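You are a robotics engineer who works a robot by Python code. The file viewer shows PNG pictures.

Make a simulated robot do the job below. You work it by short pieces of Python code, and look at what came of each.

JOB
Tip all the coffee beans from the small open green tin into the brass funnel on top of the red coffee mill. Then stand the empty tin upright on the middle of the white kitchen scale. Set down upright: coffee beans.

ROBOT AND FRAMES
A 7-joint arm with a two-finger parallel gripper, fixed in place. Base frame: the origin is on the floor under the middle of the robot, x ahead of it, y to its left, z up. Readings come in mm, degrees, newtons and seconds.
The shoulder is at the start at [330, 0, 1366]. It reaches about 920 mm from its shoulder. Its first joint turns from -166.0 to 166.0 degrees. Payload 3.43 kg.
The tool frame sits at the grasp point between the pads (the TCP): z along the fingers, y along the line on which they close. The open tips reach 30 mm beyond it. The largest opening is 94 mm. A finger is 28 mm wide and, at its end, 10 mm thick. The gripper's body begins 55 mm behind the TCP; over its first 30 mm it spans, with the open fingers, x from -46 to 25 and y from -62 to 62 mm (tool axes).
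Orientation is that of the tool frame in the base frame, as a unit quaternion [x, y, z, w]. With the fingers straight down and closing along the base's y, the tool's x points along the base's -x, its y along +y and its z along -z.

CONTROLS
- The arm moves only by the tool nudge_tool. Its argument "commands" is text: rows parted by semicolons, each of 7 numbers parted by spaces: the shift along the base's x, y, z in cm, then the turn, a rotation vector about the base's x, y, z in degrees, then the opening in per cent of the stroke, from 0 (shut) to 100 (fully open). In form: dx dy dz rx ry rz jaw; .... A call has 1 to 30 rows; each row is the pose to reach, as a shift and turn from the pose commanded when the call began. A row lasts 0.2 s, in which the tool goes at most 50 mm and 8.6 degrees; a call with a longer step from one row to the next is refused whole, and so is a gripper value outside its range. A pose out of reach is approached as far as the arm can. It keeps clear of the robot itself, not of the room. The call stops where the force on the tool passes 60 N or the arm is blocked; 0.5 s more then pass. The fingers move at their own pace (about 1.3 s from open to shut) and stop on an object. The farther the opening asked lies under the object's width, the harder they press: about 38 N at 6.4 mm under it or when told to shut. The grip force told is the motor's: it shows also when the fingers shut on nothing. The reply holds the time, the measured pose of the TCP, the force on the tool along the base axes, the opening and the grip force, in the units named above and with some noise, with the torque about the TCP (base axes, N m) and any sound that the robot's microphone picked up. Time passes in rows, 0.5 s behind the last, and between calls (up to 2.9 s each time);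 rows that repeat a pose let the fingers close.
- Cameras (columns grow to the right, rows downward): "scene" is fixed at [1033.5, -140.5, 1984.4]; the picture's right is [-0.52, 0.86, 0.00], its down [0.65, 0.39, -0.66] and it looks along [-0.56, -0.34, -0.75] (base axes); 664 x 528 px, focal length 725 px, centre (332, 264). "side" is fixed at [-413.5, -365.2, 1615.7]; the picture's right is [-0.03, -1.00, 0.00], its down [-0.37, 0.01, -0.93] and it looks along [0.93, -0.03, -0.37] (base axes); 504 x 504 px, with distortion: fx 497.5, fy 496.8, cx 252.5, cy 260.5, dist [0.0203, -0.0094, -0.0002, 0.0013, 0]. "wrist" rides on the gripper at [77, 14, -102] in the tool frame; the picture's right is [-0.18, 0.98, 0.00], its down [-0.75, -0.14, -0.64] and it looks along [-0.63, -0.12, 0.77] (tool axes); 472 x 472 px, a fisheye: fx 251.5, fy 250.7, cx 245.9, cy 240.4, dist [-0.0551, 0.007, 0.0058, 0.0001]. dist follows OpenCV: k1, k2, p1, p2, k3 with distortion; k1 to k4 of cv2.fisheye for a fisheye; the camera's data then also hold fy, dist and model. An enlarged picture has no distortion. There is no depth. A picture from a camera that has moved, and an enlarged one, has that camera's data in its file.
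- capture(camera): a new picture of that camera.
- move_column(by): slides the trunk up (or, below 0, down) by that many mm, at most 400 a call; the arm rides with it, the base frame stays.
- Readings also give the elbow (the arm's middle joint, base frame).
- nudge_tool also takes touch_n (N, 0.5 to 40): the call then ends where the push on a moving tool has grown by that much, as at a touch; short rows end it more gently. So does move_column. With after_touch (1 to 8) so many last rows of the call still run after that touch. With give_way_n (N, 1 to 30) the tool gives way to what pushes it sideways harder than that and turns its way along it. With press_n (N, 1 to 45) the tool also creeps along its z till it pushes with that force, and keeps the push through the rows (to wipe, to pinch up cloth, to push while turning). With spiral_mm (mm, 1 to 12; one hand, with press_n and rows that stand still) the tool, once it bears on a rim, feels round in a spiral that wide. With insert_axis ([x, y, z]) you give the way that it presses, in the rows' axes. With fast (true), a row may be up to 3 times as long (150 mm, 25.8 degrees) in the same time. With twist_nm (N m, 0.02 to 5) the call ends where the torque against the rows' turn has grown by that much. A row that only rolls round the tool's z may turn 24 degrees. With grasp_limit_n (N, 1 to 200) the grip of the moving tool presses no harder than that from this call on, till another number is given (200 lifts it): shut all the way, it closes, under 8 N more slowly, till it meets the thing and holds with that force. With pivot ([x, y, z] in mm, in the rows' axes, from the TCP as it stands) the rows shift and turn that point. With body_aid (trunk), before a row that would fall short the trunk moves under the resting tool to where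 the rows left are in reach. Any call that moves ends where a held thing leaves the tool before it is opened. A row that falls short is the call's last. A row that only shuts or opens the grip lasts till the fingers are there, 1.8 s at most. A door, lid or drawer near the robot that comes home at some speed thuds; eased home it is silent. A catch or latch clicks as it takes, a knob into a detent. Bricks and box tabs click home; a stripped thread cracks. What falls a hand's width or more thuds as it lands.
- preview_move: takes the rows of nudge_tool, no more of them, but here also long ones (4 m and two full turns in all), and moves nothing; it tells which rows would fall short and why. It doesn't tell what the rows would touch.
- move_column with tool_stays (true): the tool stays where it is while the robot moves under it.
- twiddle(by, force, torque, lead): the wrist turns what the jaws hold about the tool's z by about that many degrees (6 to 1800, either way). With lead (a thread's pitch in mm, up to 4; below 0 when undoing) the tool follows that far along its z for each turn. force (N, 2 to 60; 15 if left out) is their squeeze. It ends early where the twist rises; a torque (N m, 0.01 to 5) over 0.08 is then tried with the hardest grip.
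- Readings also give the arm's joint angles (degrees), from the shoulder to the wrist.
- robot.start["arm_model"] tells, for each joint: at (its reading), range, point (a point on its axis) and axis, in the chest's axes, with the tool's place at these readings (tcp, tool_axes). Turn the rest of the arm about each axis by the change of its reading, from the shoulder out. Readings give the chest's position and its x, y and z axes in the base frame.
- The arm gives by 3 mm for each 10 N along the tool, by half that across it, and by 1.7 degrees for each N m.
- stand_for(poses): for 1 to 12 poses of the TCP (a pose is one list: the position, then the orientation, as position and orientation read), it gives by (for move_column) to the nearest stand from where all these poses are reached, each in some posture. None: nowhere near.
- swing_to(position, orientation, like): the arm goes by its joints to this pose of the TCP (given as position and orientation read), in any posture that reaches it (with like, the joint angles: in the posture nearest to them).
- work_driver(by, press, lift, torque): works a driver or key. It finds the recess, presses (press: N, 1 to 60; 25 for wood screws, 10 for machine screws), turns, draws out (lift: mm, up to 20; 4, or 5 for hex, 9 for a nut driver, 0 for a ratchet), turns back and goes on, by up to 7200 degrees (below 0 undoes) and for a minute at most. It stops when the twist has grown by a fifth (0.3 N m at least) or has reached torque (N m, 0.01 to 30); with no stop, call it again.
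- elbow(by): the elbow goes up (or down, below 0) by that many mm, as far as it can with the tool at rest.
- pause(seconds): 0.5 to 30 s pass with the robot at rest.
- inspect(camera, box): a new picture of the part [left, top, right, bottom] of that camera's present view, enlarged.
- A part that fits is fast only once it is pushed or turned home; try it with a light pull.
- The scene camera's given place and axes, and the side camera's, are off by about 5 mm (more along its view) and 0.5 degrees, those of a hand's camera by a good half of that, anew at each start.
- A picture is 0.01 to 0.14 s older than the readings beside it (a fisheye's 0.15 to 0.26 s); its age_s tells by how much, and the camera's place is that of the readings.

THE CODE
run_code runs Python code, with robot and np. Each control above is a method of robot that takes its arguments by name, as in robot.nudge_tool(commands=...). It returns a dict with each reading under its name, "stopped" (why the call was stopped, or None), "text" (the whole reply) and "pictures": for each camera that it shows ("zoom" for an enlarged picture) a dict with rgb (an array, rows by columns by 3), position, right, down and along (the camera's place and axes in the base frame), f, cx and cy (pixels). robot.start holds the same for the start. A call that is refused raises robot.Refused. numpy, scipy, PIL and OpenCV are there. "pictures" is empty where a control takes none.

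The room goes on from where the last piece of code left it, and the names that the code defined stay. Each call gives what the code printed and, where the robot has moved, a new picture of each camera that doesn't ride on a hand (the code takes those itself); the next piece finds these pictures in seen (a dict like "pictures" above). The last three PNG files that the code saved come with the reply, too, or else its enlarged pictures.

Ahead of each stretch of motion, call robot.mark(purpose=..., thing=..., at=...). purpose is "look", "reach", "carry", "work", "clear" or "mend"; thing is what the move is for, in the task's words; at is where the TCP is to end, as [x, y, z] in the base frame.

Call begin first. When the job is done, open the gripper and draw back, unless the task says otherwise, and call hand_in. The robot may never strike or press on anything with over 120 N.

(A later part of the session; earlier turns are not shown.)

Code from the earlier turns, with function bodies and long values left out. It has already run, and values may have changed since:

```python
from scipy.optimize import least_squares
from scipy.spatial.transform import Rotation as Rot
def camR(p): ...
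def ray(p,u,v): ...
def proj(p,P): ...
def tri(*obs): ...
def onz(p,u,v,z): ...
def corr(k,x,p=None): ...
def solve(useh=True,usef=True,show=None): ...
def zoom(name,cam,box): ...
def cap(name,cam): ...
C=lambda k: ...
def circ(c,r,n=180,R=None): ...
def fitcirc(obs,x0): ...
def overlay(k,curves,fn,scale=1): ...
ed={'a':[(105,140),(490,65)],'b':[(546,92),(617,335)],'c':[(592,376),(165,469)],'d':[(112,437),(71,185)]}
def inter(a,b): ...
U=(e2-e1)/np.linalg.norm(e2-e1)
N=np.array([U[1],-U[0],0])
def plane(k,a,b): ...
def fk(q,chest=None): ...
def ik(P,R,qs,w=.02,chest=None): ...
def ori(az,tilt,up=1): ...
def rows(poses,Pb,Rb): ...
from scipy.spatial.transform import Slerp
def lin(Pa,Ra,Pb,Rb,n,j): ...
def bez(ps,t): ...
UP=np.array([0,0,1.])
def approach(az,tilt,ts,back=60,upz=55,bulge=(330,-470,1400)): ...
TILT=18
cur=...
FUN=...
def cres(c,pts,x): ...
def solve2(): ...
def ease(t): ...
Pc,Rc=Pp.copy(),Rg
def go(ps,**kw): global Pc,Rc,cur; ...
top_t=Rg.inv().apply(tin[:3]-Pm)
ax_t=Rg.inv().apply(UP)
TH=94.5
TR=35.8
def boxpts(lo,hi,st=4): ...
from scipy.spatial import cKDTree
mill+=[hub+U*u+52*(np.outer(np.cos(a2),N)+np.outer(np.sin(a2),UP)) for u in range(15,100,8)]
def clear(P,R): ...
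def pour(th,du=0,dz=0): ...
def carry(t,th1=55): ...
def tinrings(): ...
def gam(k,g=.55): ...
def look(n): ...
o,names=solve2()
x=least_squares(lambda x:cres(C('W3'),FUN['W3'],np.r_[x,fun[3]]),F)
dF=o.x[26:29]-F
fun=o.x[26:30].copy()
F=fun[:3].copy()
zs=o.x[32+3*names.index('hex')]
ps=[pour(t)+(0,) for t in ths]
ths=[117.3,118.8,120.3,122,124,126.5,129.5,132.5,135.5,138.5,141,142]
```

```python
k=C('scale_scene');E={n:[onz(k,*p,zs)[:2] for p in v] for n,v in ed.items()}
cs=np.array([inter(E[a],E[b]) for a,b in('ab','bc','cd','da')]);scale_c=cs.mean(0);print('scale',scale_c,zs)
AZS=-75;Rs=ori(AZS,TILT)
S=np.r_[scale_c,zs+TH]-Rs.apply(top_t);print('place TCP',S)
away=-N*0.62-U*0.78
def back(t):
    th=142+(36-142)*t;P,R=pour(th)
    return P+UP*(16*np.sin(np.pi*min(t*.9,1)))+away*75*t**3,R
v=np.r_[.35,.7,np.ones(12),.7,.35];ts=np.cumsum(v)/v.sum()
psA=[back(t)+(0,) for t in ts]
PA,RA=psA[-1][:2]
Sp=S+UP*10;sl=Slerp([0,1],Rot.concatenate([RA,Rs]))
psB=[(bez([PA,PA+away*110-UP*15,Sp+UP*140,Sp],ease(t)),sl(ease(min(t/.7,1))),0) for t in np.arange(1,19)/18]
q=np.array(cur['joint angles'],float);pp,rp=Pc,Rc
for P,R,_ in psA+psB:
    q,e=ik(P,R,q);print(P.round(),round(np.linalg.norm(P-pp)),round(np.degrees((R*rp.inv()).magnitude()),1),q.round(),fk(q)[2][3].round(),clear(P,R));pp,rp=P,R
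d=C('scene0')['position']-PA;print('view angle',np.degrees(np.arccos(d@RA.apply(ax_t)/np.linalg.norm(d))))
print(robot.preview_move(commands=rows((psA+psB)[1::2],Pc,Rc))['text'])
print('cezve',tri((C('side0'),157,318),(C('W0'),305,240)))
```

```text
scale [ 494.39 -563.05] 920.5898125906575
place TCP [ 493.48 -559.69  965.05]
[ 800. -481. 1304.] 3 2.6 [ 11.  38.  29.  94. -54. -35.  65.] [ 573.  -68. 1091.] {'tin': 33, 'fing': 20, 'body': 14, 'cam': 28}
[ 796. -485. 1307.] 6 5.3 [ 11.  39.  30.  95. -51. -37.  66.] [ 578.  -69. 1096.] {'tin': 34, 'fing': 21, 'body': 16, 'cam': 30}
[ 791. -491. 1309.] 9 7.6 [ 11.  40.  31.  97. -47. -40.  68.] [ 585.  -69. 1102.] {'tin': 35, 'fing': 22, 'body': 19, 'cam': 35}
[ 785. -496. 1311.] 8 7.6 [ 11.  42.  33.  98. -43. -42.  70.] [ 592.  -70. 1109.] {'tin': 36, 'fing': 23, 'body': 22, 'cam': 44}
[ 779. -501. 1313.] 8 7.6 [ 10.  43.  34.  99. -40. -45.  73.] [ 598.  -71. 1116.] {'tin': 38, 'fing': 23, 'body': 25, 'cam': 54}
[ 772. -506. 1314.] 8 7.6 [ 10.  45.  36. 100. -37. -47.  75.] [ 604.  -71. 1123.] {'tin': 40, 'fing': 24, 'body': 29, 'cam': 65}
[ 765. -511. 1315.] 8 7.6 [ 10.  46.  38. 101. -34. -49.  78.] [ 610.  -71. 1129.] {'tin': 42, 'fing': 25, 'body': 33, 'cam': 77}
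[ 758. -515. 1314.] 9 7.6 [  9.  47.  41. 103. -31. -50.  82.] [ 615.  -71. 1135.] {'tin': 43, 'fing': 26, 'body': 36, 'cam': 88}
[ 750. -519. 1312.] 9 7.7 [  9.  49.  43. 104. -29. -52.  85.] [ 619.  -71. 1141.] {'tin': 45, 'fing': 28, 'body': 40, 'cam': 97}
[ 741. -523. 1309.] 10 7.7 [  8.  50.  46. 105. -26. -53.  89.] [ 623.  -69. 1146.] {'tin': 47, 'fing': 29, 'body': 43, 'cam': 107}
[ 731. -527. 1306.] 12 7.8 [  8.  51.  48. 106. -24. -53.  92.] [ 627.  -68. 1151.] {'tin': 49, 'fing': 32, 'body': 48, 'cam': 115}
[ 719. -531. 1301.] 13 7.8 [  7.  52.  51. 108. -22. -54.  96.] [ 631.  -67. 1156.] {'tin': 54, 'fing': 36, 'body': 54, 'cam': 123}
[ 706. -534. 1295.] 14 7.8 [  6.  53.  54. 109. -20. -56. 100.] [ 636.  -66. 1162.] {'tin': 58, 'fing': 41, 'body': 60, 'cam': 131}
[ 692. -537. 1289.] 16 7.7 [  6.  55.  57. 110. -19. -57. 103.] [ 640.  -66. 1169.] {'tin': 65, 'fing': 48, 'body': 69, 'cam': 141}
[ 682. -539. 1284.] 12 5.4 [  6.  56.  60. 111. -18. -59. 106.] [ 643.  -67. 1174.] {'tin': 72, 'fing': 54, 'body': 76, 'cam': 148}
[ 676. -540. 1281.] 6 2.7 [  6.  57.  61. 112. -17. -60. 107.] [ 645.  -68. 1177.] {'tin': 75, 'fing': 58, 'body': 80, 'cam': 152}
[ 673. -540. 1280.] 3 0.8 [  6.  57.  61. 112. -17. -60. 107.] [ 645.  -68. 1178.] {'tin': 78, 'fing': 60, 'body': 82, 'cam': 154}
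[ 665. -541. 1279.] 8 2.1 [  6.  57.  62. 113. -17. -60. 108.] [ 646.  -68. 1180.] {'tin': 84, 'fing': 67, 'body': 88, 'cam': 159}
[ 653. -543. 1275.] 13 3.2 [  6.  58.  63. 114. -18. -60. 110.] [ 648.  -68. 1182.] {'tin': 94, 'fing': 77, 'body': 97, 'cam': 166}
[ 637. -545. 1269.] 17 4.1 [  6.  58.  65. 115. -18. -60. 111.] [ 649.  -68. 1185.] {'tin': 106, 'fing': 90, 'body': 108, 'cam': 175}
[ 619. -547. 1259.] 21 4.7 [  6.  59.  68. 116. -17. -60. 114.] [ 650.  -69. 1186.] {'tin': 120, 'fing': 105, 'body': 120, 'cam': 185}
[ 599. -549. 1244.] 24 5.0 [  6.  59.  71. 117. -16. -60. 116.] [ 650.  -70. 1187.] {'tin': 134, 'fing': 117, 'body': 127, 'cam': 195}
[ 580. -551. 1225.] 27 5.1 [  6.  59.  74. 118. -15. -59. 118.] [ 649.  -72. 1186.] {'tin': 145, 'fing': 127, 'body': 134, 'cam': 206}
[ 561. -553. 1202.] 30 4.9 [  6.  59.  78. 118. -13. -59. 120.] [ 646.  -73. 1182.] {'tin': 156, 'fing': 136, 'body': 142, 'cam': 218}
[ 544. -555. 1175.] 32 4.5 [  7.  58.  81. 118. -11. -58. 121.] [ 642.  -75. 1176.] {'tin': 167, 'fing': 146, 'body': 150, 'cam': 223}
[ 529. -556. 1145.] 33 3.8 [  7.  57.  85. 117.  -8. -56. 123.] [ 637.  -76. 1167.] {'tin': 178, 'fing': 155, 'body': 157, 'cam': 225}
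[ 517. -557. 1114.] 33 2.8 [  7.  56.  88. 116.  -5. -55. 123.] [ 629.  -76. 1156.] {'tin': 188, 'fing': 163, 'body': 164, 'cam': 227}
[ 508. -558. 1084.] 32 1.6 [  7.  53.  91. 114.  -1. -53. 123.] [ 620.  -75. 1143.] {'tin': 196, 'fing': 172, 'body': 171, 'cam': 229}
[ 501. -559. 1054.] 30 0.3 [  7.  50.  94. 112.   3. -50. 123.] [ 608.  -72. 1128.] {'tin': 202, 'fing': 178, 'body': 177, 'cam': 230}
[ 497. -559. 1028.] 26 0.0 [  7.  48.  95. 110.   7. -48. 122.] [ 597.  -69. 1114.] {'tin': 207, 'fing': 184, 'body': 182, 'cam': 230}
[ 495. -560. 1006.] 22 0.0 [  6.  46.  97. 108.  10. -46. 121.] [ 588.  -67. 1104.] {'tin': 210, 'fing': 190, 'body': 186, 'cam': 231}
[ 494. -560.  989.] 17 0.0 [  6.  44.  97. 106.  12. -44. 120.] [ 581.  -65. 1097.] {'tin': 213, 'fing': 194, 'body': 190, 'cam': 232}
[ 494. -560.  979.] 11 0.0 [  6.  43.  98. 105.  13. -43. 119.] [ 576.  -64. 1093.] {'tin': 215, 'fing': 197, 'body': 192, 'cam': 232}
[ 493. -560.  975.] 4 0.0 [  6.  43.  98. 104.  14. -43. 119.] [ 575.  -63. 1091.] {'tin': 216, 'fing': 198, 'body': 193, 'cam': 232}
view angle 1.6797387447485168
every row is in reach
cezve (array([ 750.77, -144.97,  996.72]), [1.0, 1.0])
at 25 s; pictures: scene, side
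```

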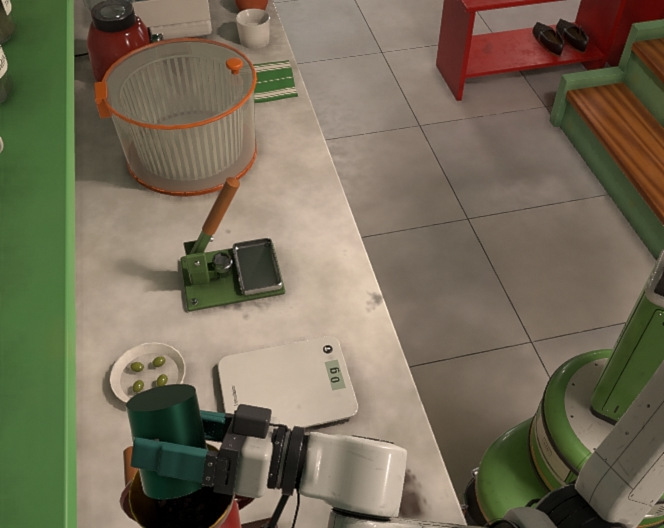

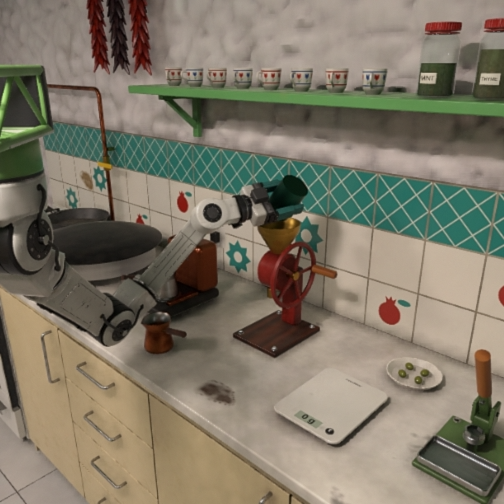

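```python
robot.mark(purpose='carry',thing='empty green tin to the middle of the kitchen scale',at=[float(v) for v in S])
go(psA)
c=proj(C('scene0'),Pc+Rc.apply(top_t))[0]
zoom('in_scene6','scene',[int(c[0]-55),int(c[1]-45),int(c[0]+55),int(c[1]+45)]);gam('in_scene6',.4);overlay('in_scene6',tinrings(),'a.png')
zoom('fun_scene6','scene',[100,400,300,528]);gam('fun_scene6',.45);overlay('fun_scene6',[],'b.png')
zoom('m_side6','side',[190,220,390,420]);overlay('m_side6',[],'c.png',2)
```

```text
time_s: 29.0
position: [677.4, -540.4, 1279.8]
orientation: [0.753, -0.162, 0.421, 0.478]
wrist_force: [-0.3, -0.6, -0.7]
wrist_torque: [-0.03, 0.0, 0.01]
gripper_width: 73.2
grasp_force: 21.7
joint angles: [6.5, 56.4, 60.2, 111.8, -17.4, -59.9, 107.1]
elbow: [642.8, -68.4, 1177.9]
joints allow a turn about the tool's z of: [150.0, -360.0]
trunk travel left (down, up): [-561.0, 49.0]
chest position: [330.4, -0.5, 1364.4]
chest axes: [[1.0, 0.0, -0.0002], [0.0, 1.0, 0.0001], [0.0002, -0.0001, 1.0]]
err [ 1.2  -0.44 -1.12] [0.14 0.13 0.09]
at 29 s; pictures: scene, side, a.png, b.png, c.png
```

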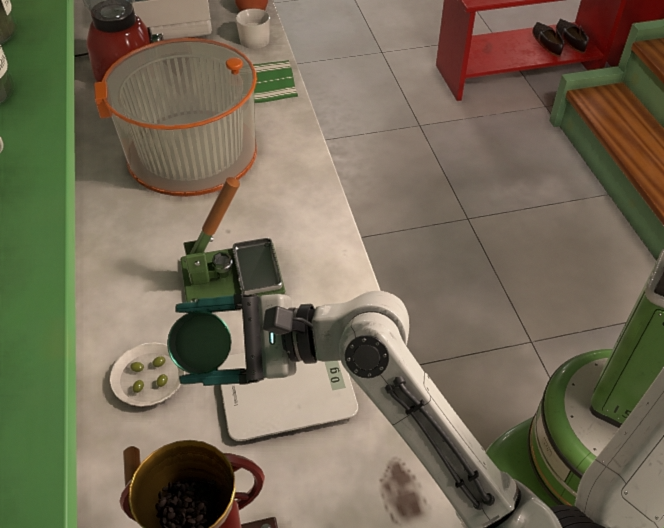

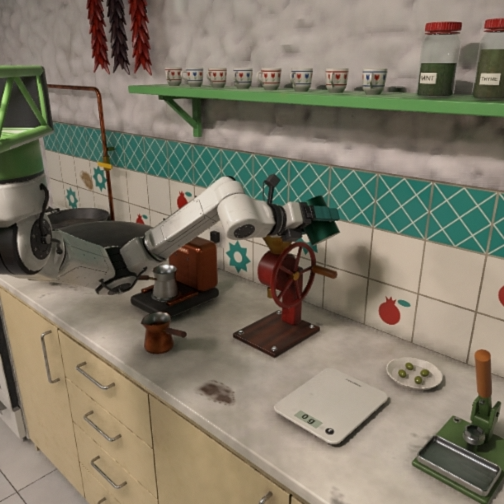

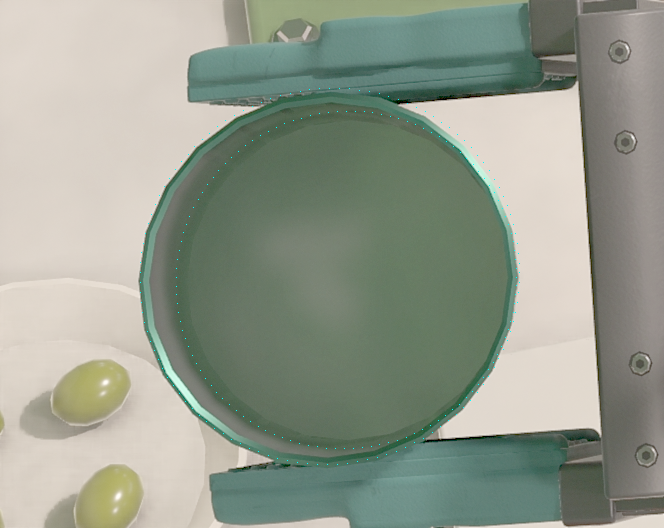

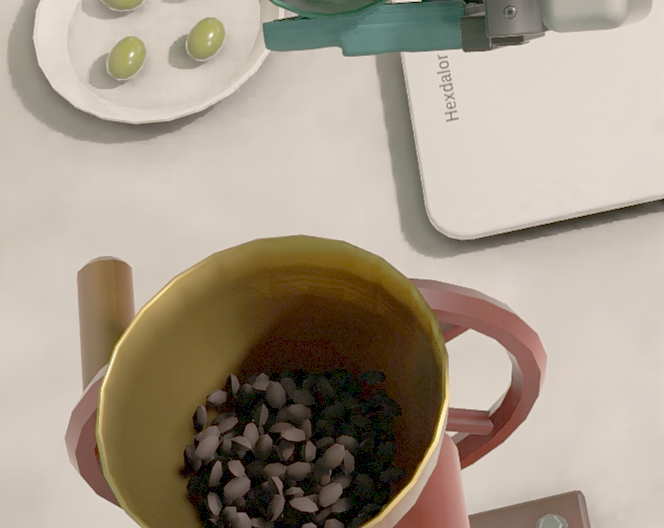

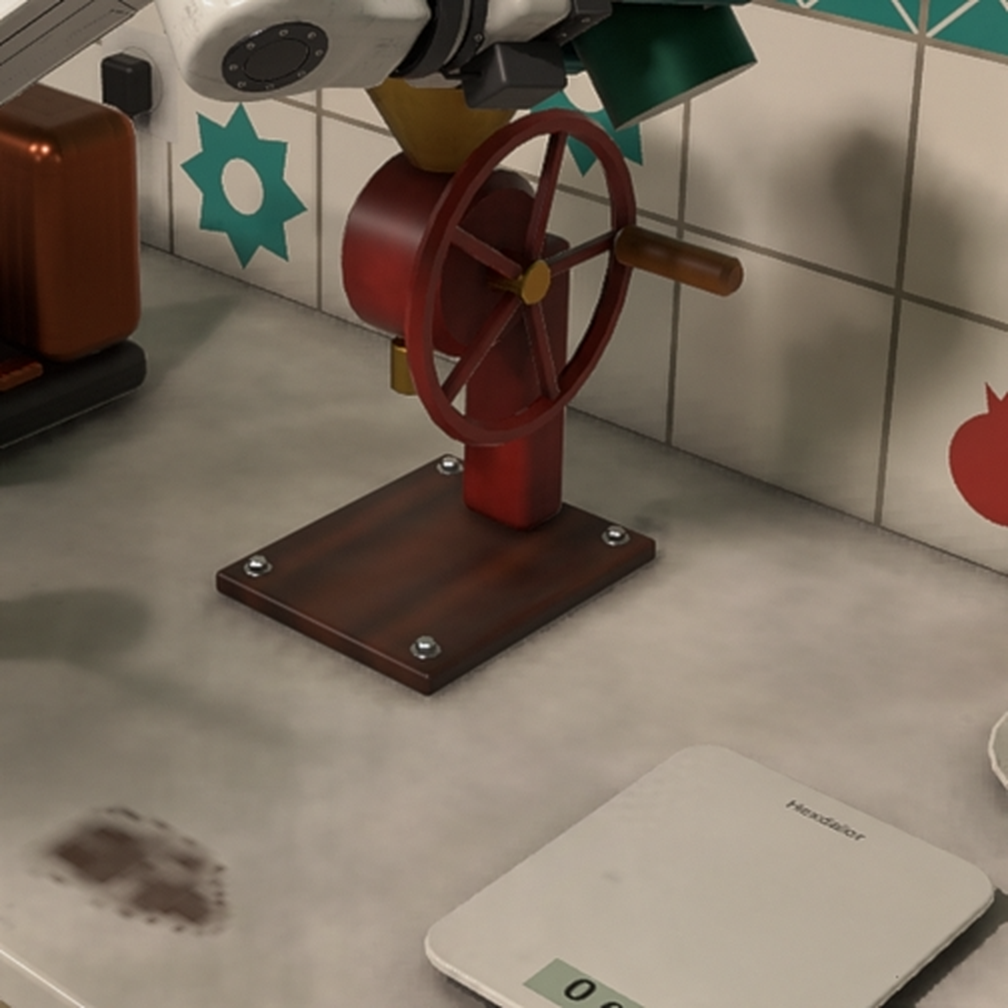

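```python
go(psB)
if cur['stopped'] is None:
    go([(S+UP*d,Rs,0) for d in(7,4.5,2.5,1,0,-1,-2,-3,-4)],touch_n=2.5)
cap('W7','wrist');overlay('W7',tinrings(),'a.png',2)
zoom('s_scene7','scene',[200,300,390,455]);overlay('s_scene7',tinrings(),'b.png')
zoom('s_side7','side',[255,315,400,460]);overlay('s_side7',[circ(np.r_[scale_c,zs],TR)],'c.png')
```

```text
time_s: 32.9
position: [492.1, -558.5, 973.9]
orientation: [0.643, -0.491, 0.466, 0.358]
wrist_force: [0.5, -0.4, -0.3]
wrist_torque: [0.0, -0.02, 0.0]
gripper_width: 73.2
grasp_force: 21.8
joint angles: [5.8, 42.2, 97.2, 104.0, 13.3, -42.4, 120.3]
elbow: [571.9, -62.6, 1087.7]
joints allow a turn about the tool's z of: [130.0, -360.0]
trunk travel left (down, up): [-561.0, 49.0]
chest position: [330.3, -0.5, 1364.6]
chest axes: [[1.0, 0.0, -0.0002], [0.0, 1.0, 0.0001], [0.0002, -0.0001, 1.0]]
err [-1.38  1.19 -1.15] [-0.03  0.16  0.15]
time_s: 34.9
position: [493.0, -560.7, 964.7]
orientation: [0.641, -0.491, 0.468, 0.358]
wrist_force: [-0.9, -0.6, 2.1]
wrist_torque: [0.04, -0.02, 0.04]
gripper_width: 73.2
grasp_force: 21.8
joint angles: [5.7, 41.3, 97.7, 102.7, 15.1, -41.1, 119.7]
elbow: [567.6, -59.4, 1082.4]
joints allow a turn about the tool's z of: [130.0, -360.0]
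trunk travel left (down, up): [-561.0, 49.0]
chest position: [330.3, -0.4, 1364.6]
chest axes: [[1.0, 0.0, -0.0001], [0.0, 1.0, 0.0], [0.0001, 0.0, 1.0]]
stopped in row 8: the force on the tool changed by as much as was asked; the commanded pose now lies on the row's line, as far along as the tool got
err [-0.48 -1.01  3.65] [-0.22 -0.1   0.12]
at 35 s; pictures: scene, side, a.png, b.png, c.png
```

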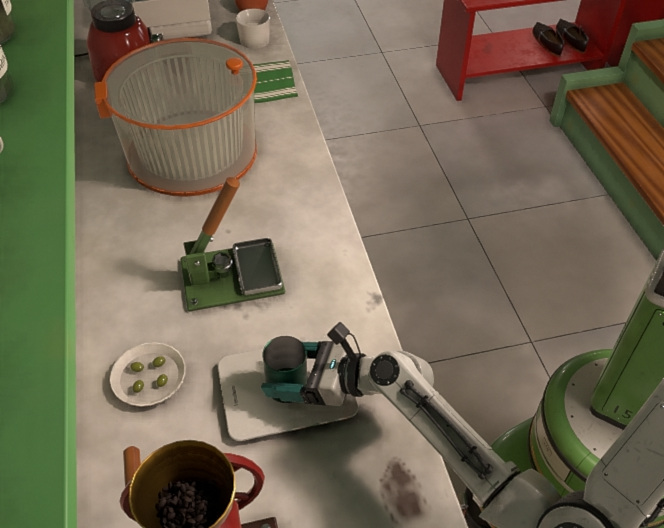

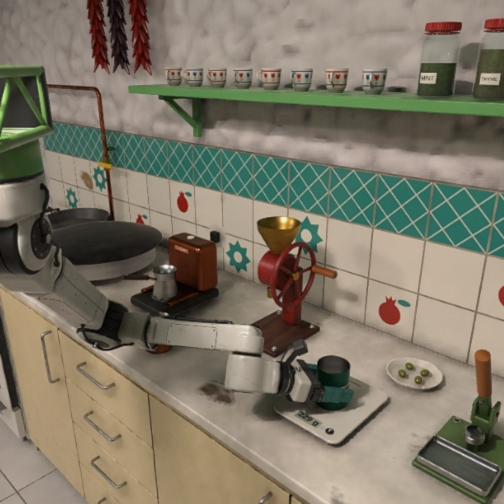

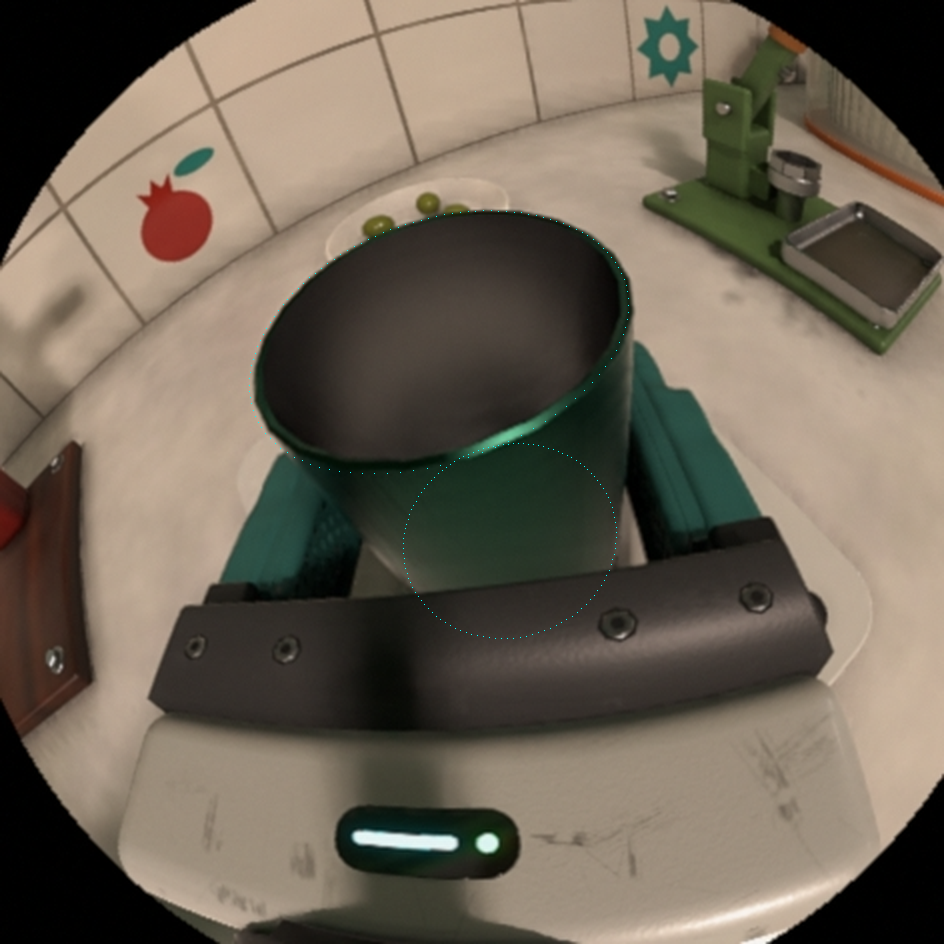

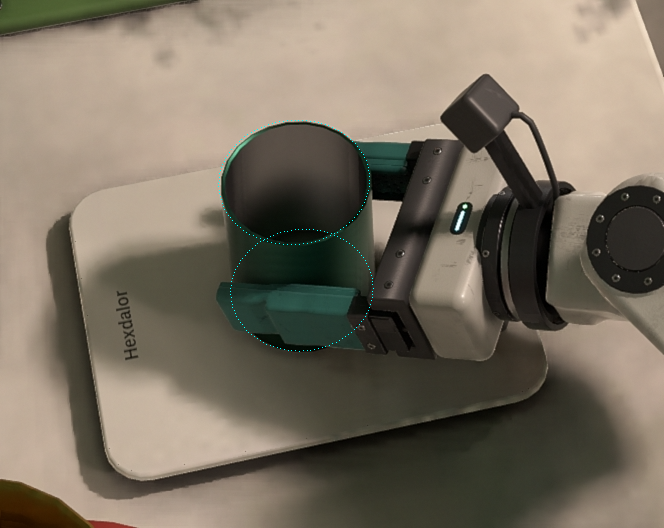

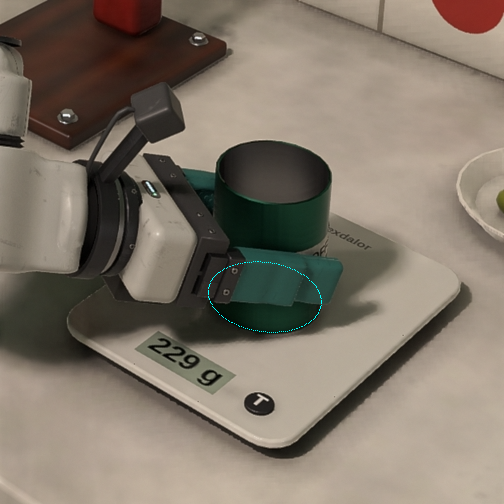

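```python
hs=np.array([np.cos(np.radians(AZS)),np.sin(np.radians(AZS)),0])
Pe=Pc-hs*110+UP*100
ps=[(Pc.copy(),Rc,100)]+[(bez([Pc,Pc-hs*60+UP*25,Pe],ease(t)),Rc,100) for t in np.arange(1,10)/9]
pv=robot.preview_move(commands=rows(ps,Pc,Rc));print(pv['text'])
if 'would fall short' not in pv:
    robot.mark(purpose='clear',thing='empty green tin on the kitchen scale',at=[float(v) for v in Pe])
    go(ps)
    cap('W8','wrist');overlay('W8',[circ(np.r_[scale_c,zs],TR),circ(np.r_[scale_c,zs+TH],TR)],'a.png',2)
    zoom('s_scene8','scene',[90,290,400,528]);overlay('s_scene8',[circ(np.r_[scale_c,zs],TR)],'b.png')
    zoom('s_side8','side',[190,205,450,465]);overlay('s_side8',[],'c.png',2)
```

```text
every row is in reach
time_s: 38.0
position: [464.6, -452.3, 1066.2]
orientation: [0.641, -0.491, 0.468, 0.358]
wrist_force: [0.1, 0.6, -0.7]
wrist_torque: [0.01, 0.0, -0.01]
gripper_width: 93.8
grasp_force: 0.0
joint angles: [-11.6, 47.7, 107.8, 132.9, 7.6, -57.6, 124.6]
elbow: [600.1, 20.0, 1106.0]
joints allow a turn about the tool's z of: [130.0, -360.0]
trunk travel left (down, up): [-561.0, 49.0]
chest position: [330.4, -0.4, 1364.4]
chest axes: [[1.0, 0.0, -0.0002], [0.0, 1.0, 0.0], [0.0002, 0.0, 1.0]]
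err [0.07 2.15 1.5 ] [0. 0. 0.]
at 38 s; pictures: scene, side, a.png, b.png, c.png
```

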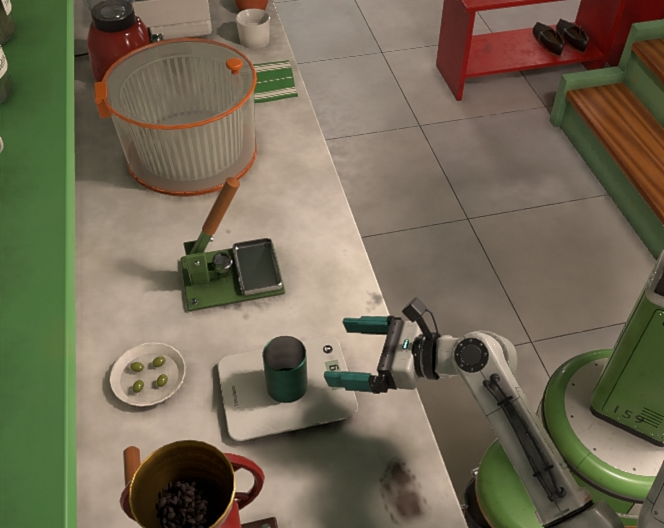

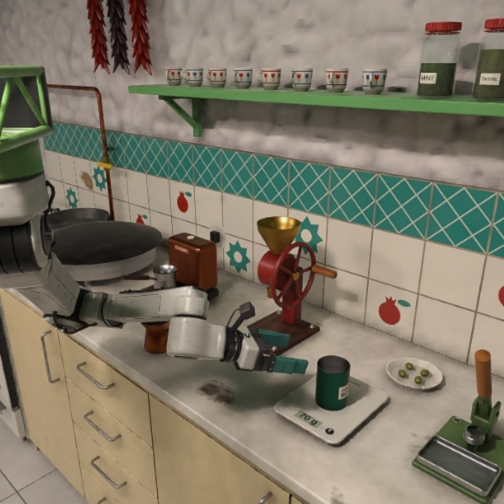

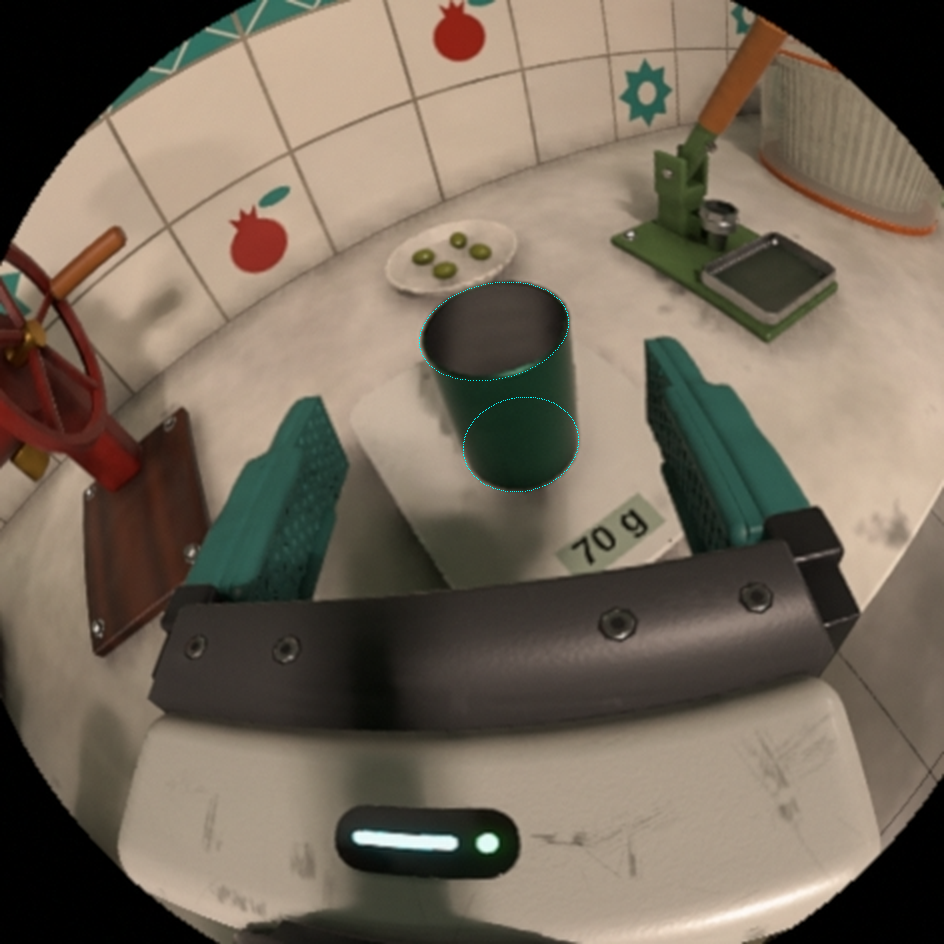

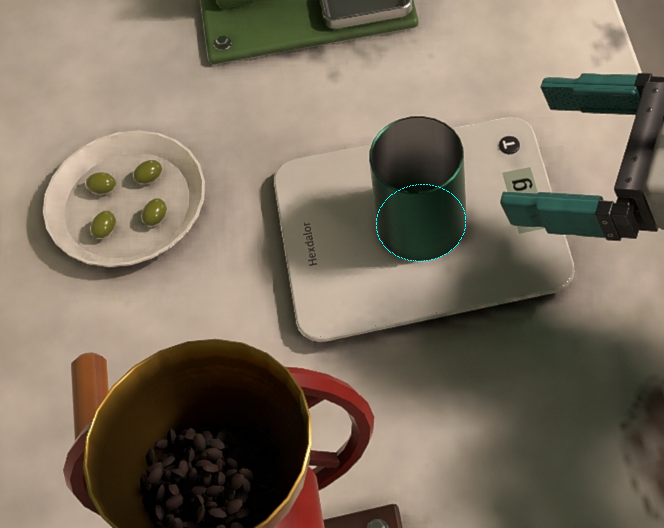

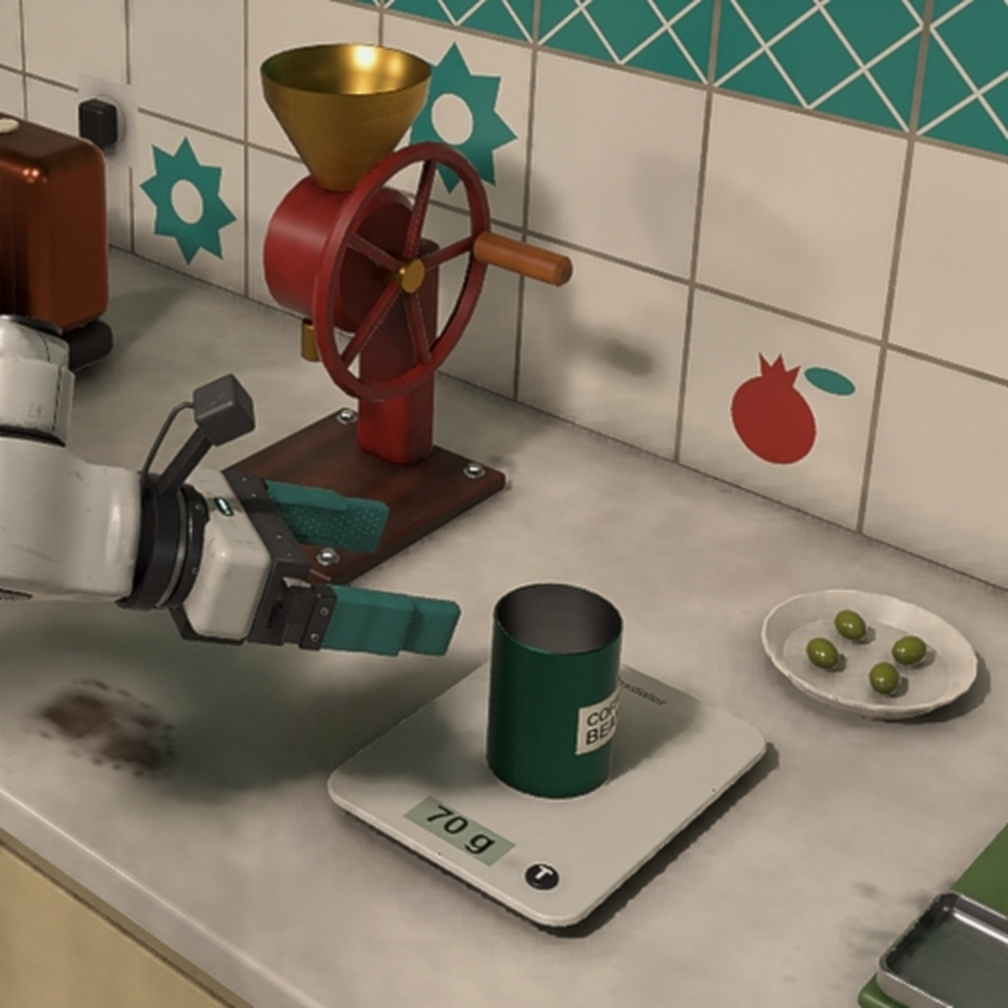

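Request:
hand_in()

```text
Handed in.
```

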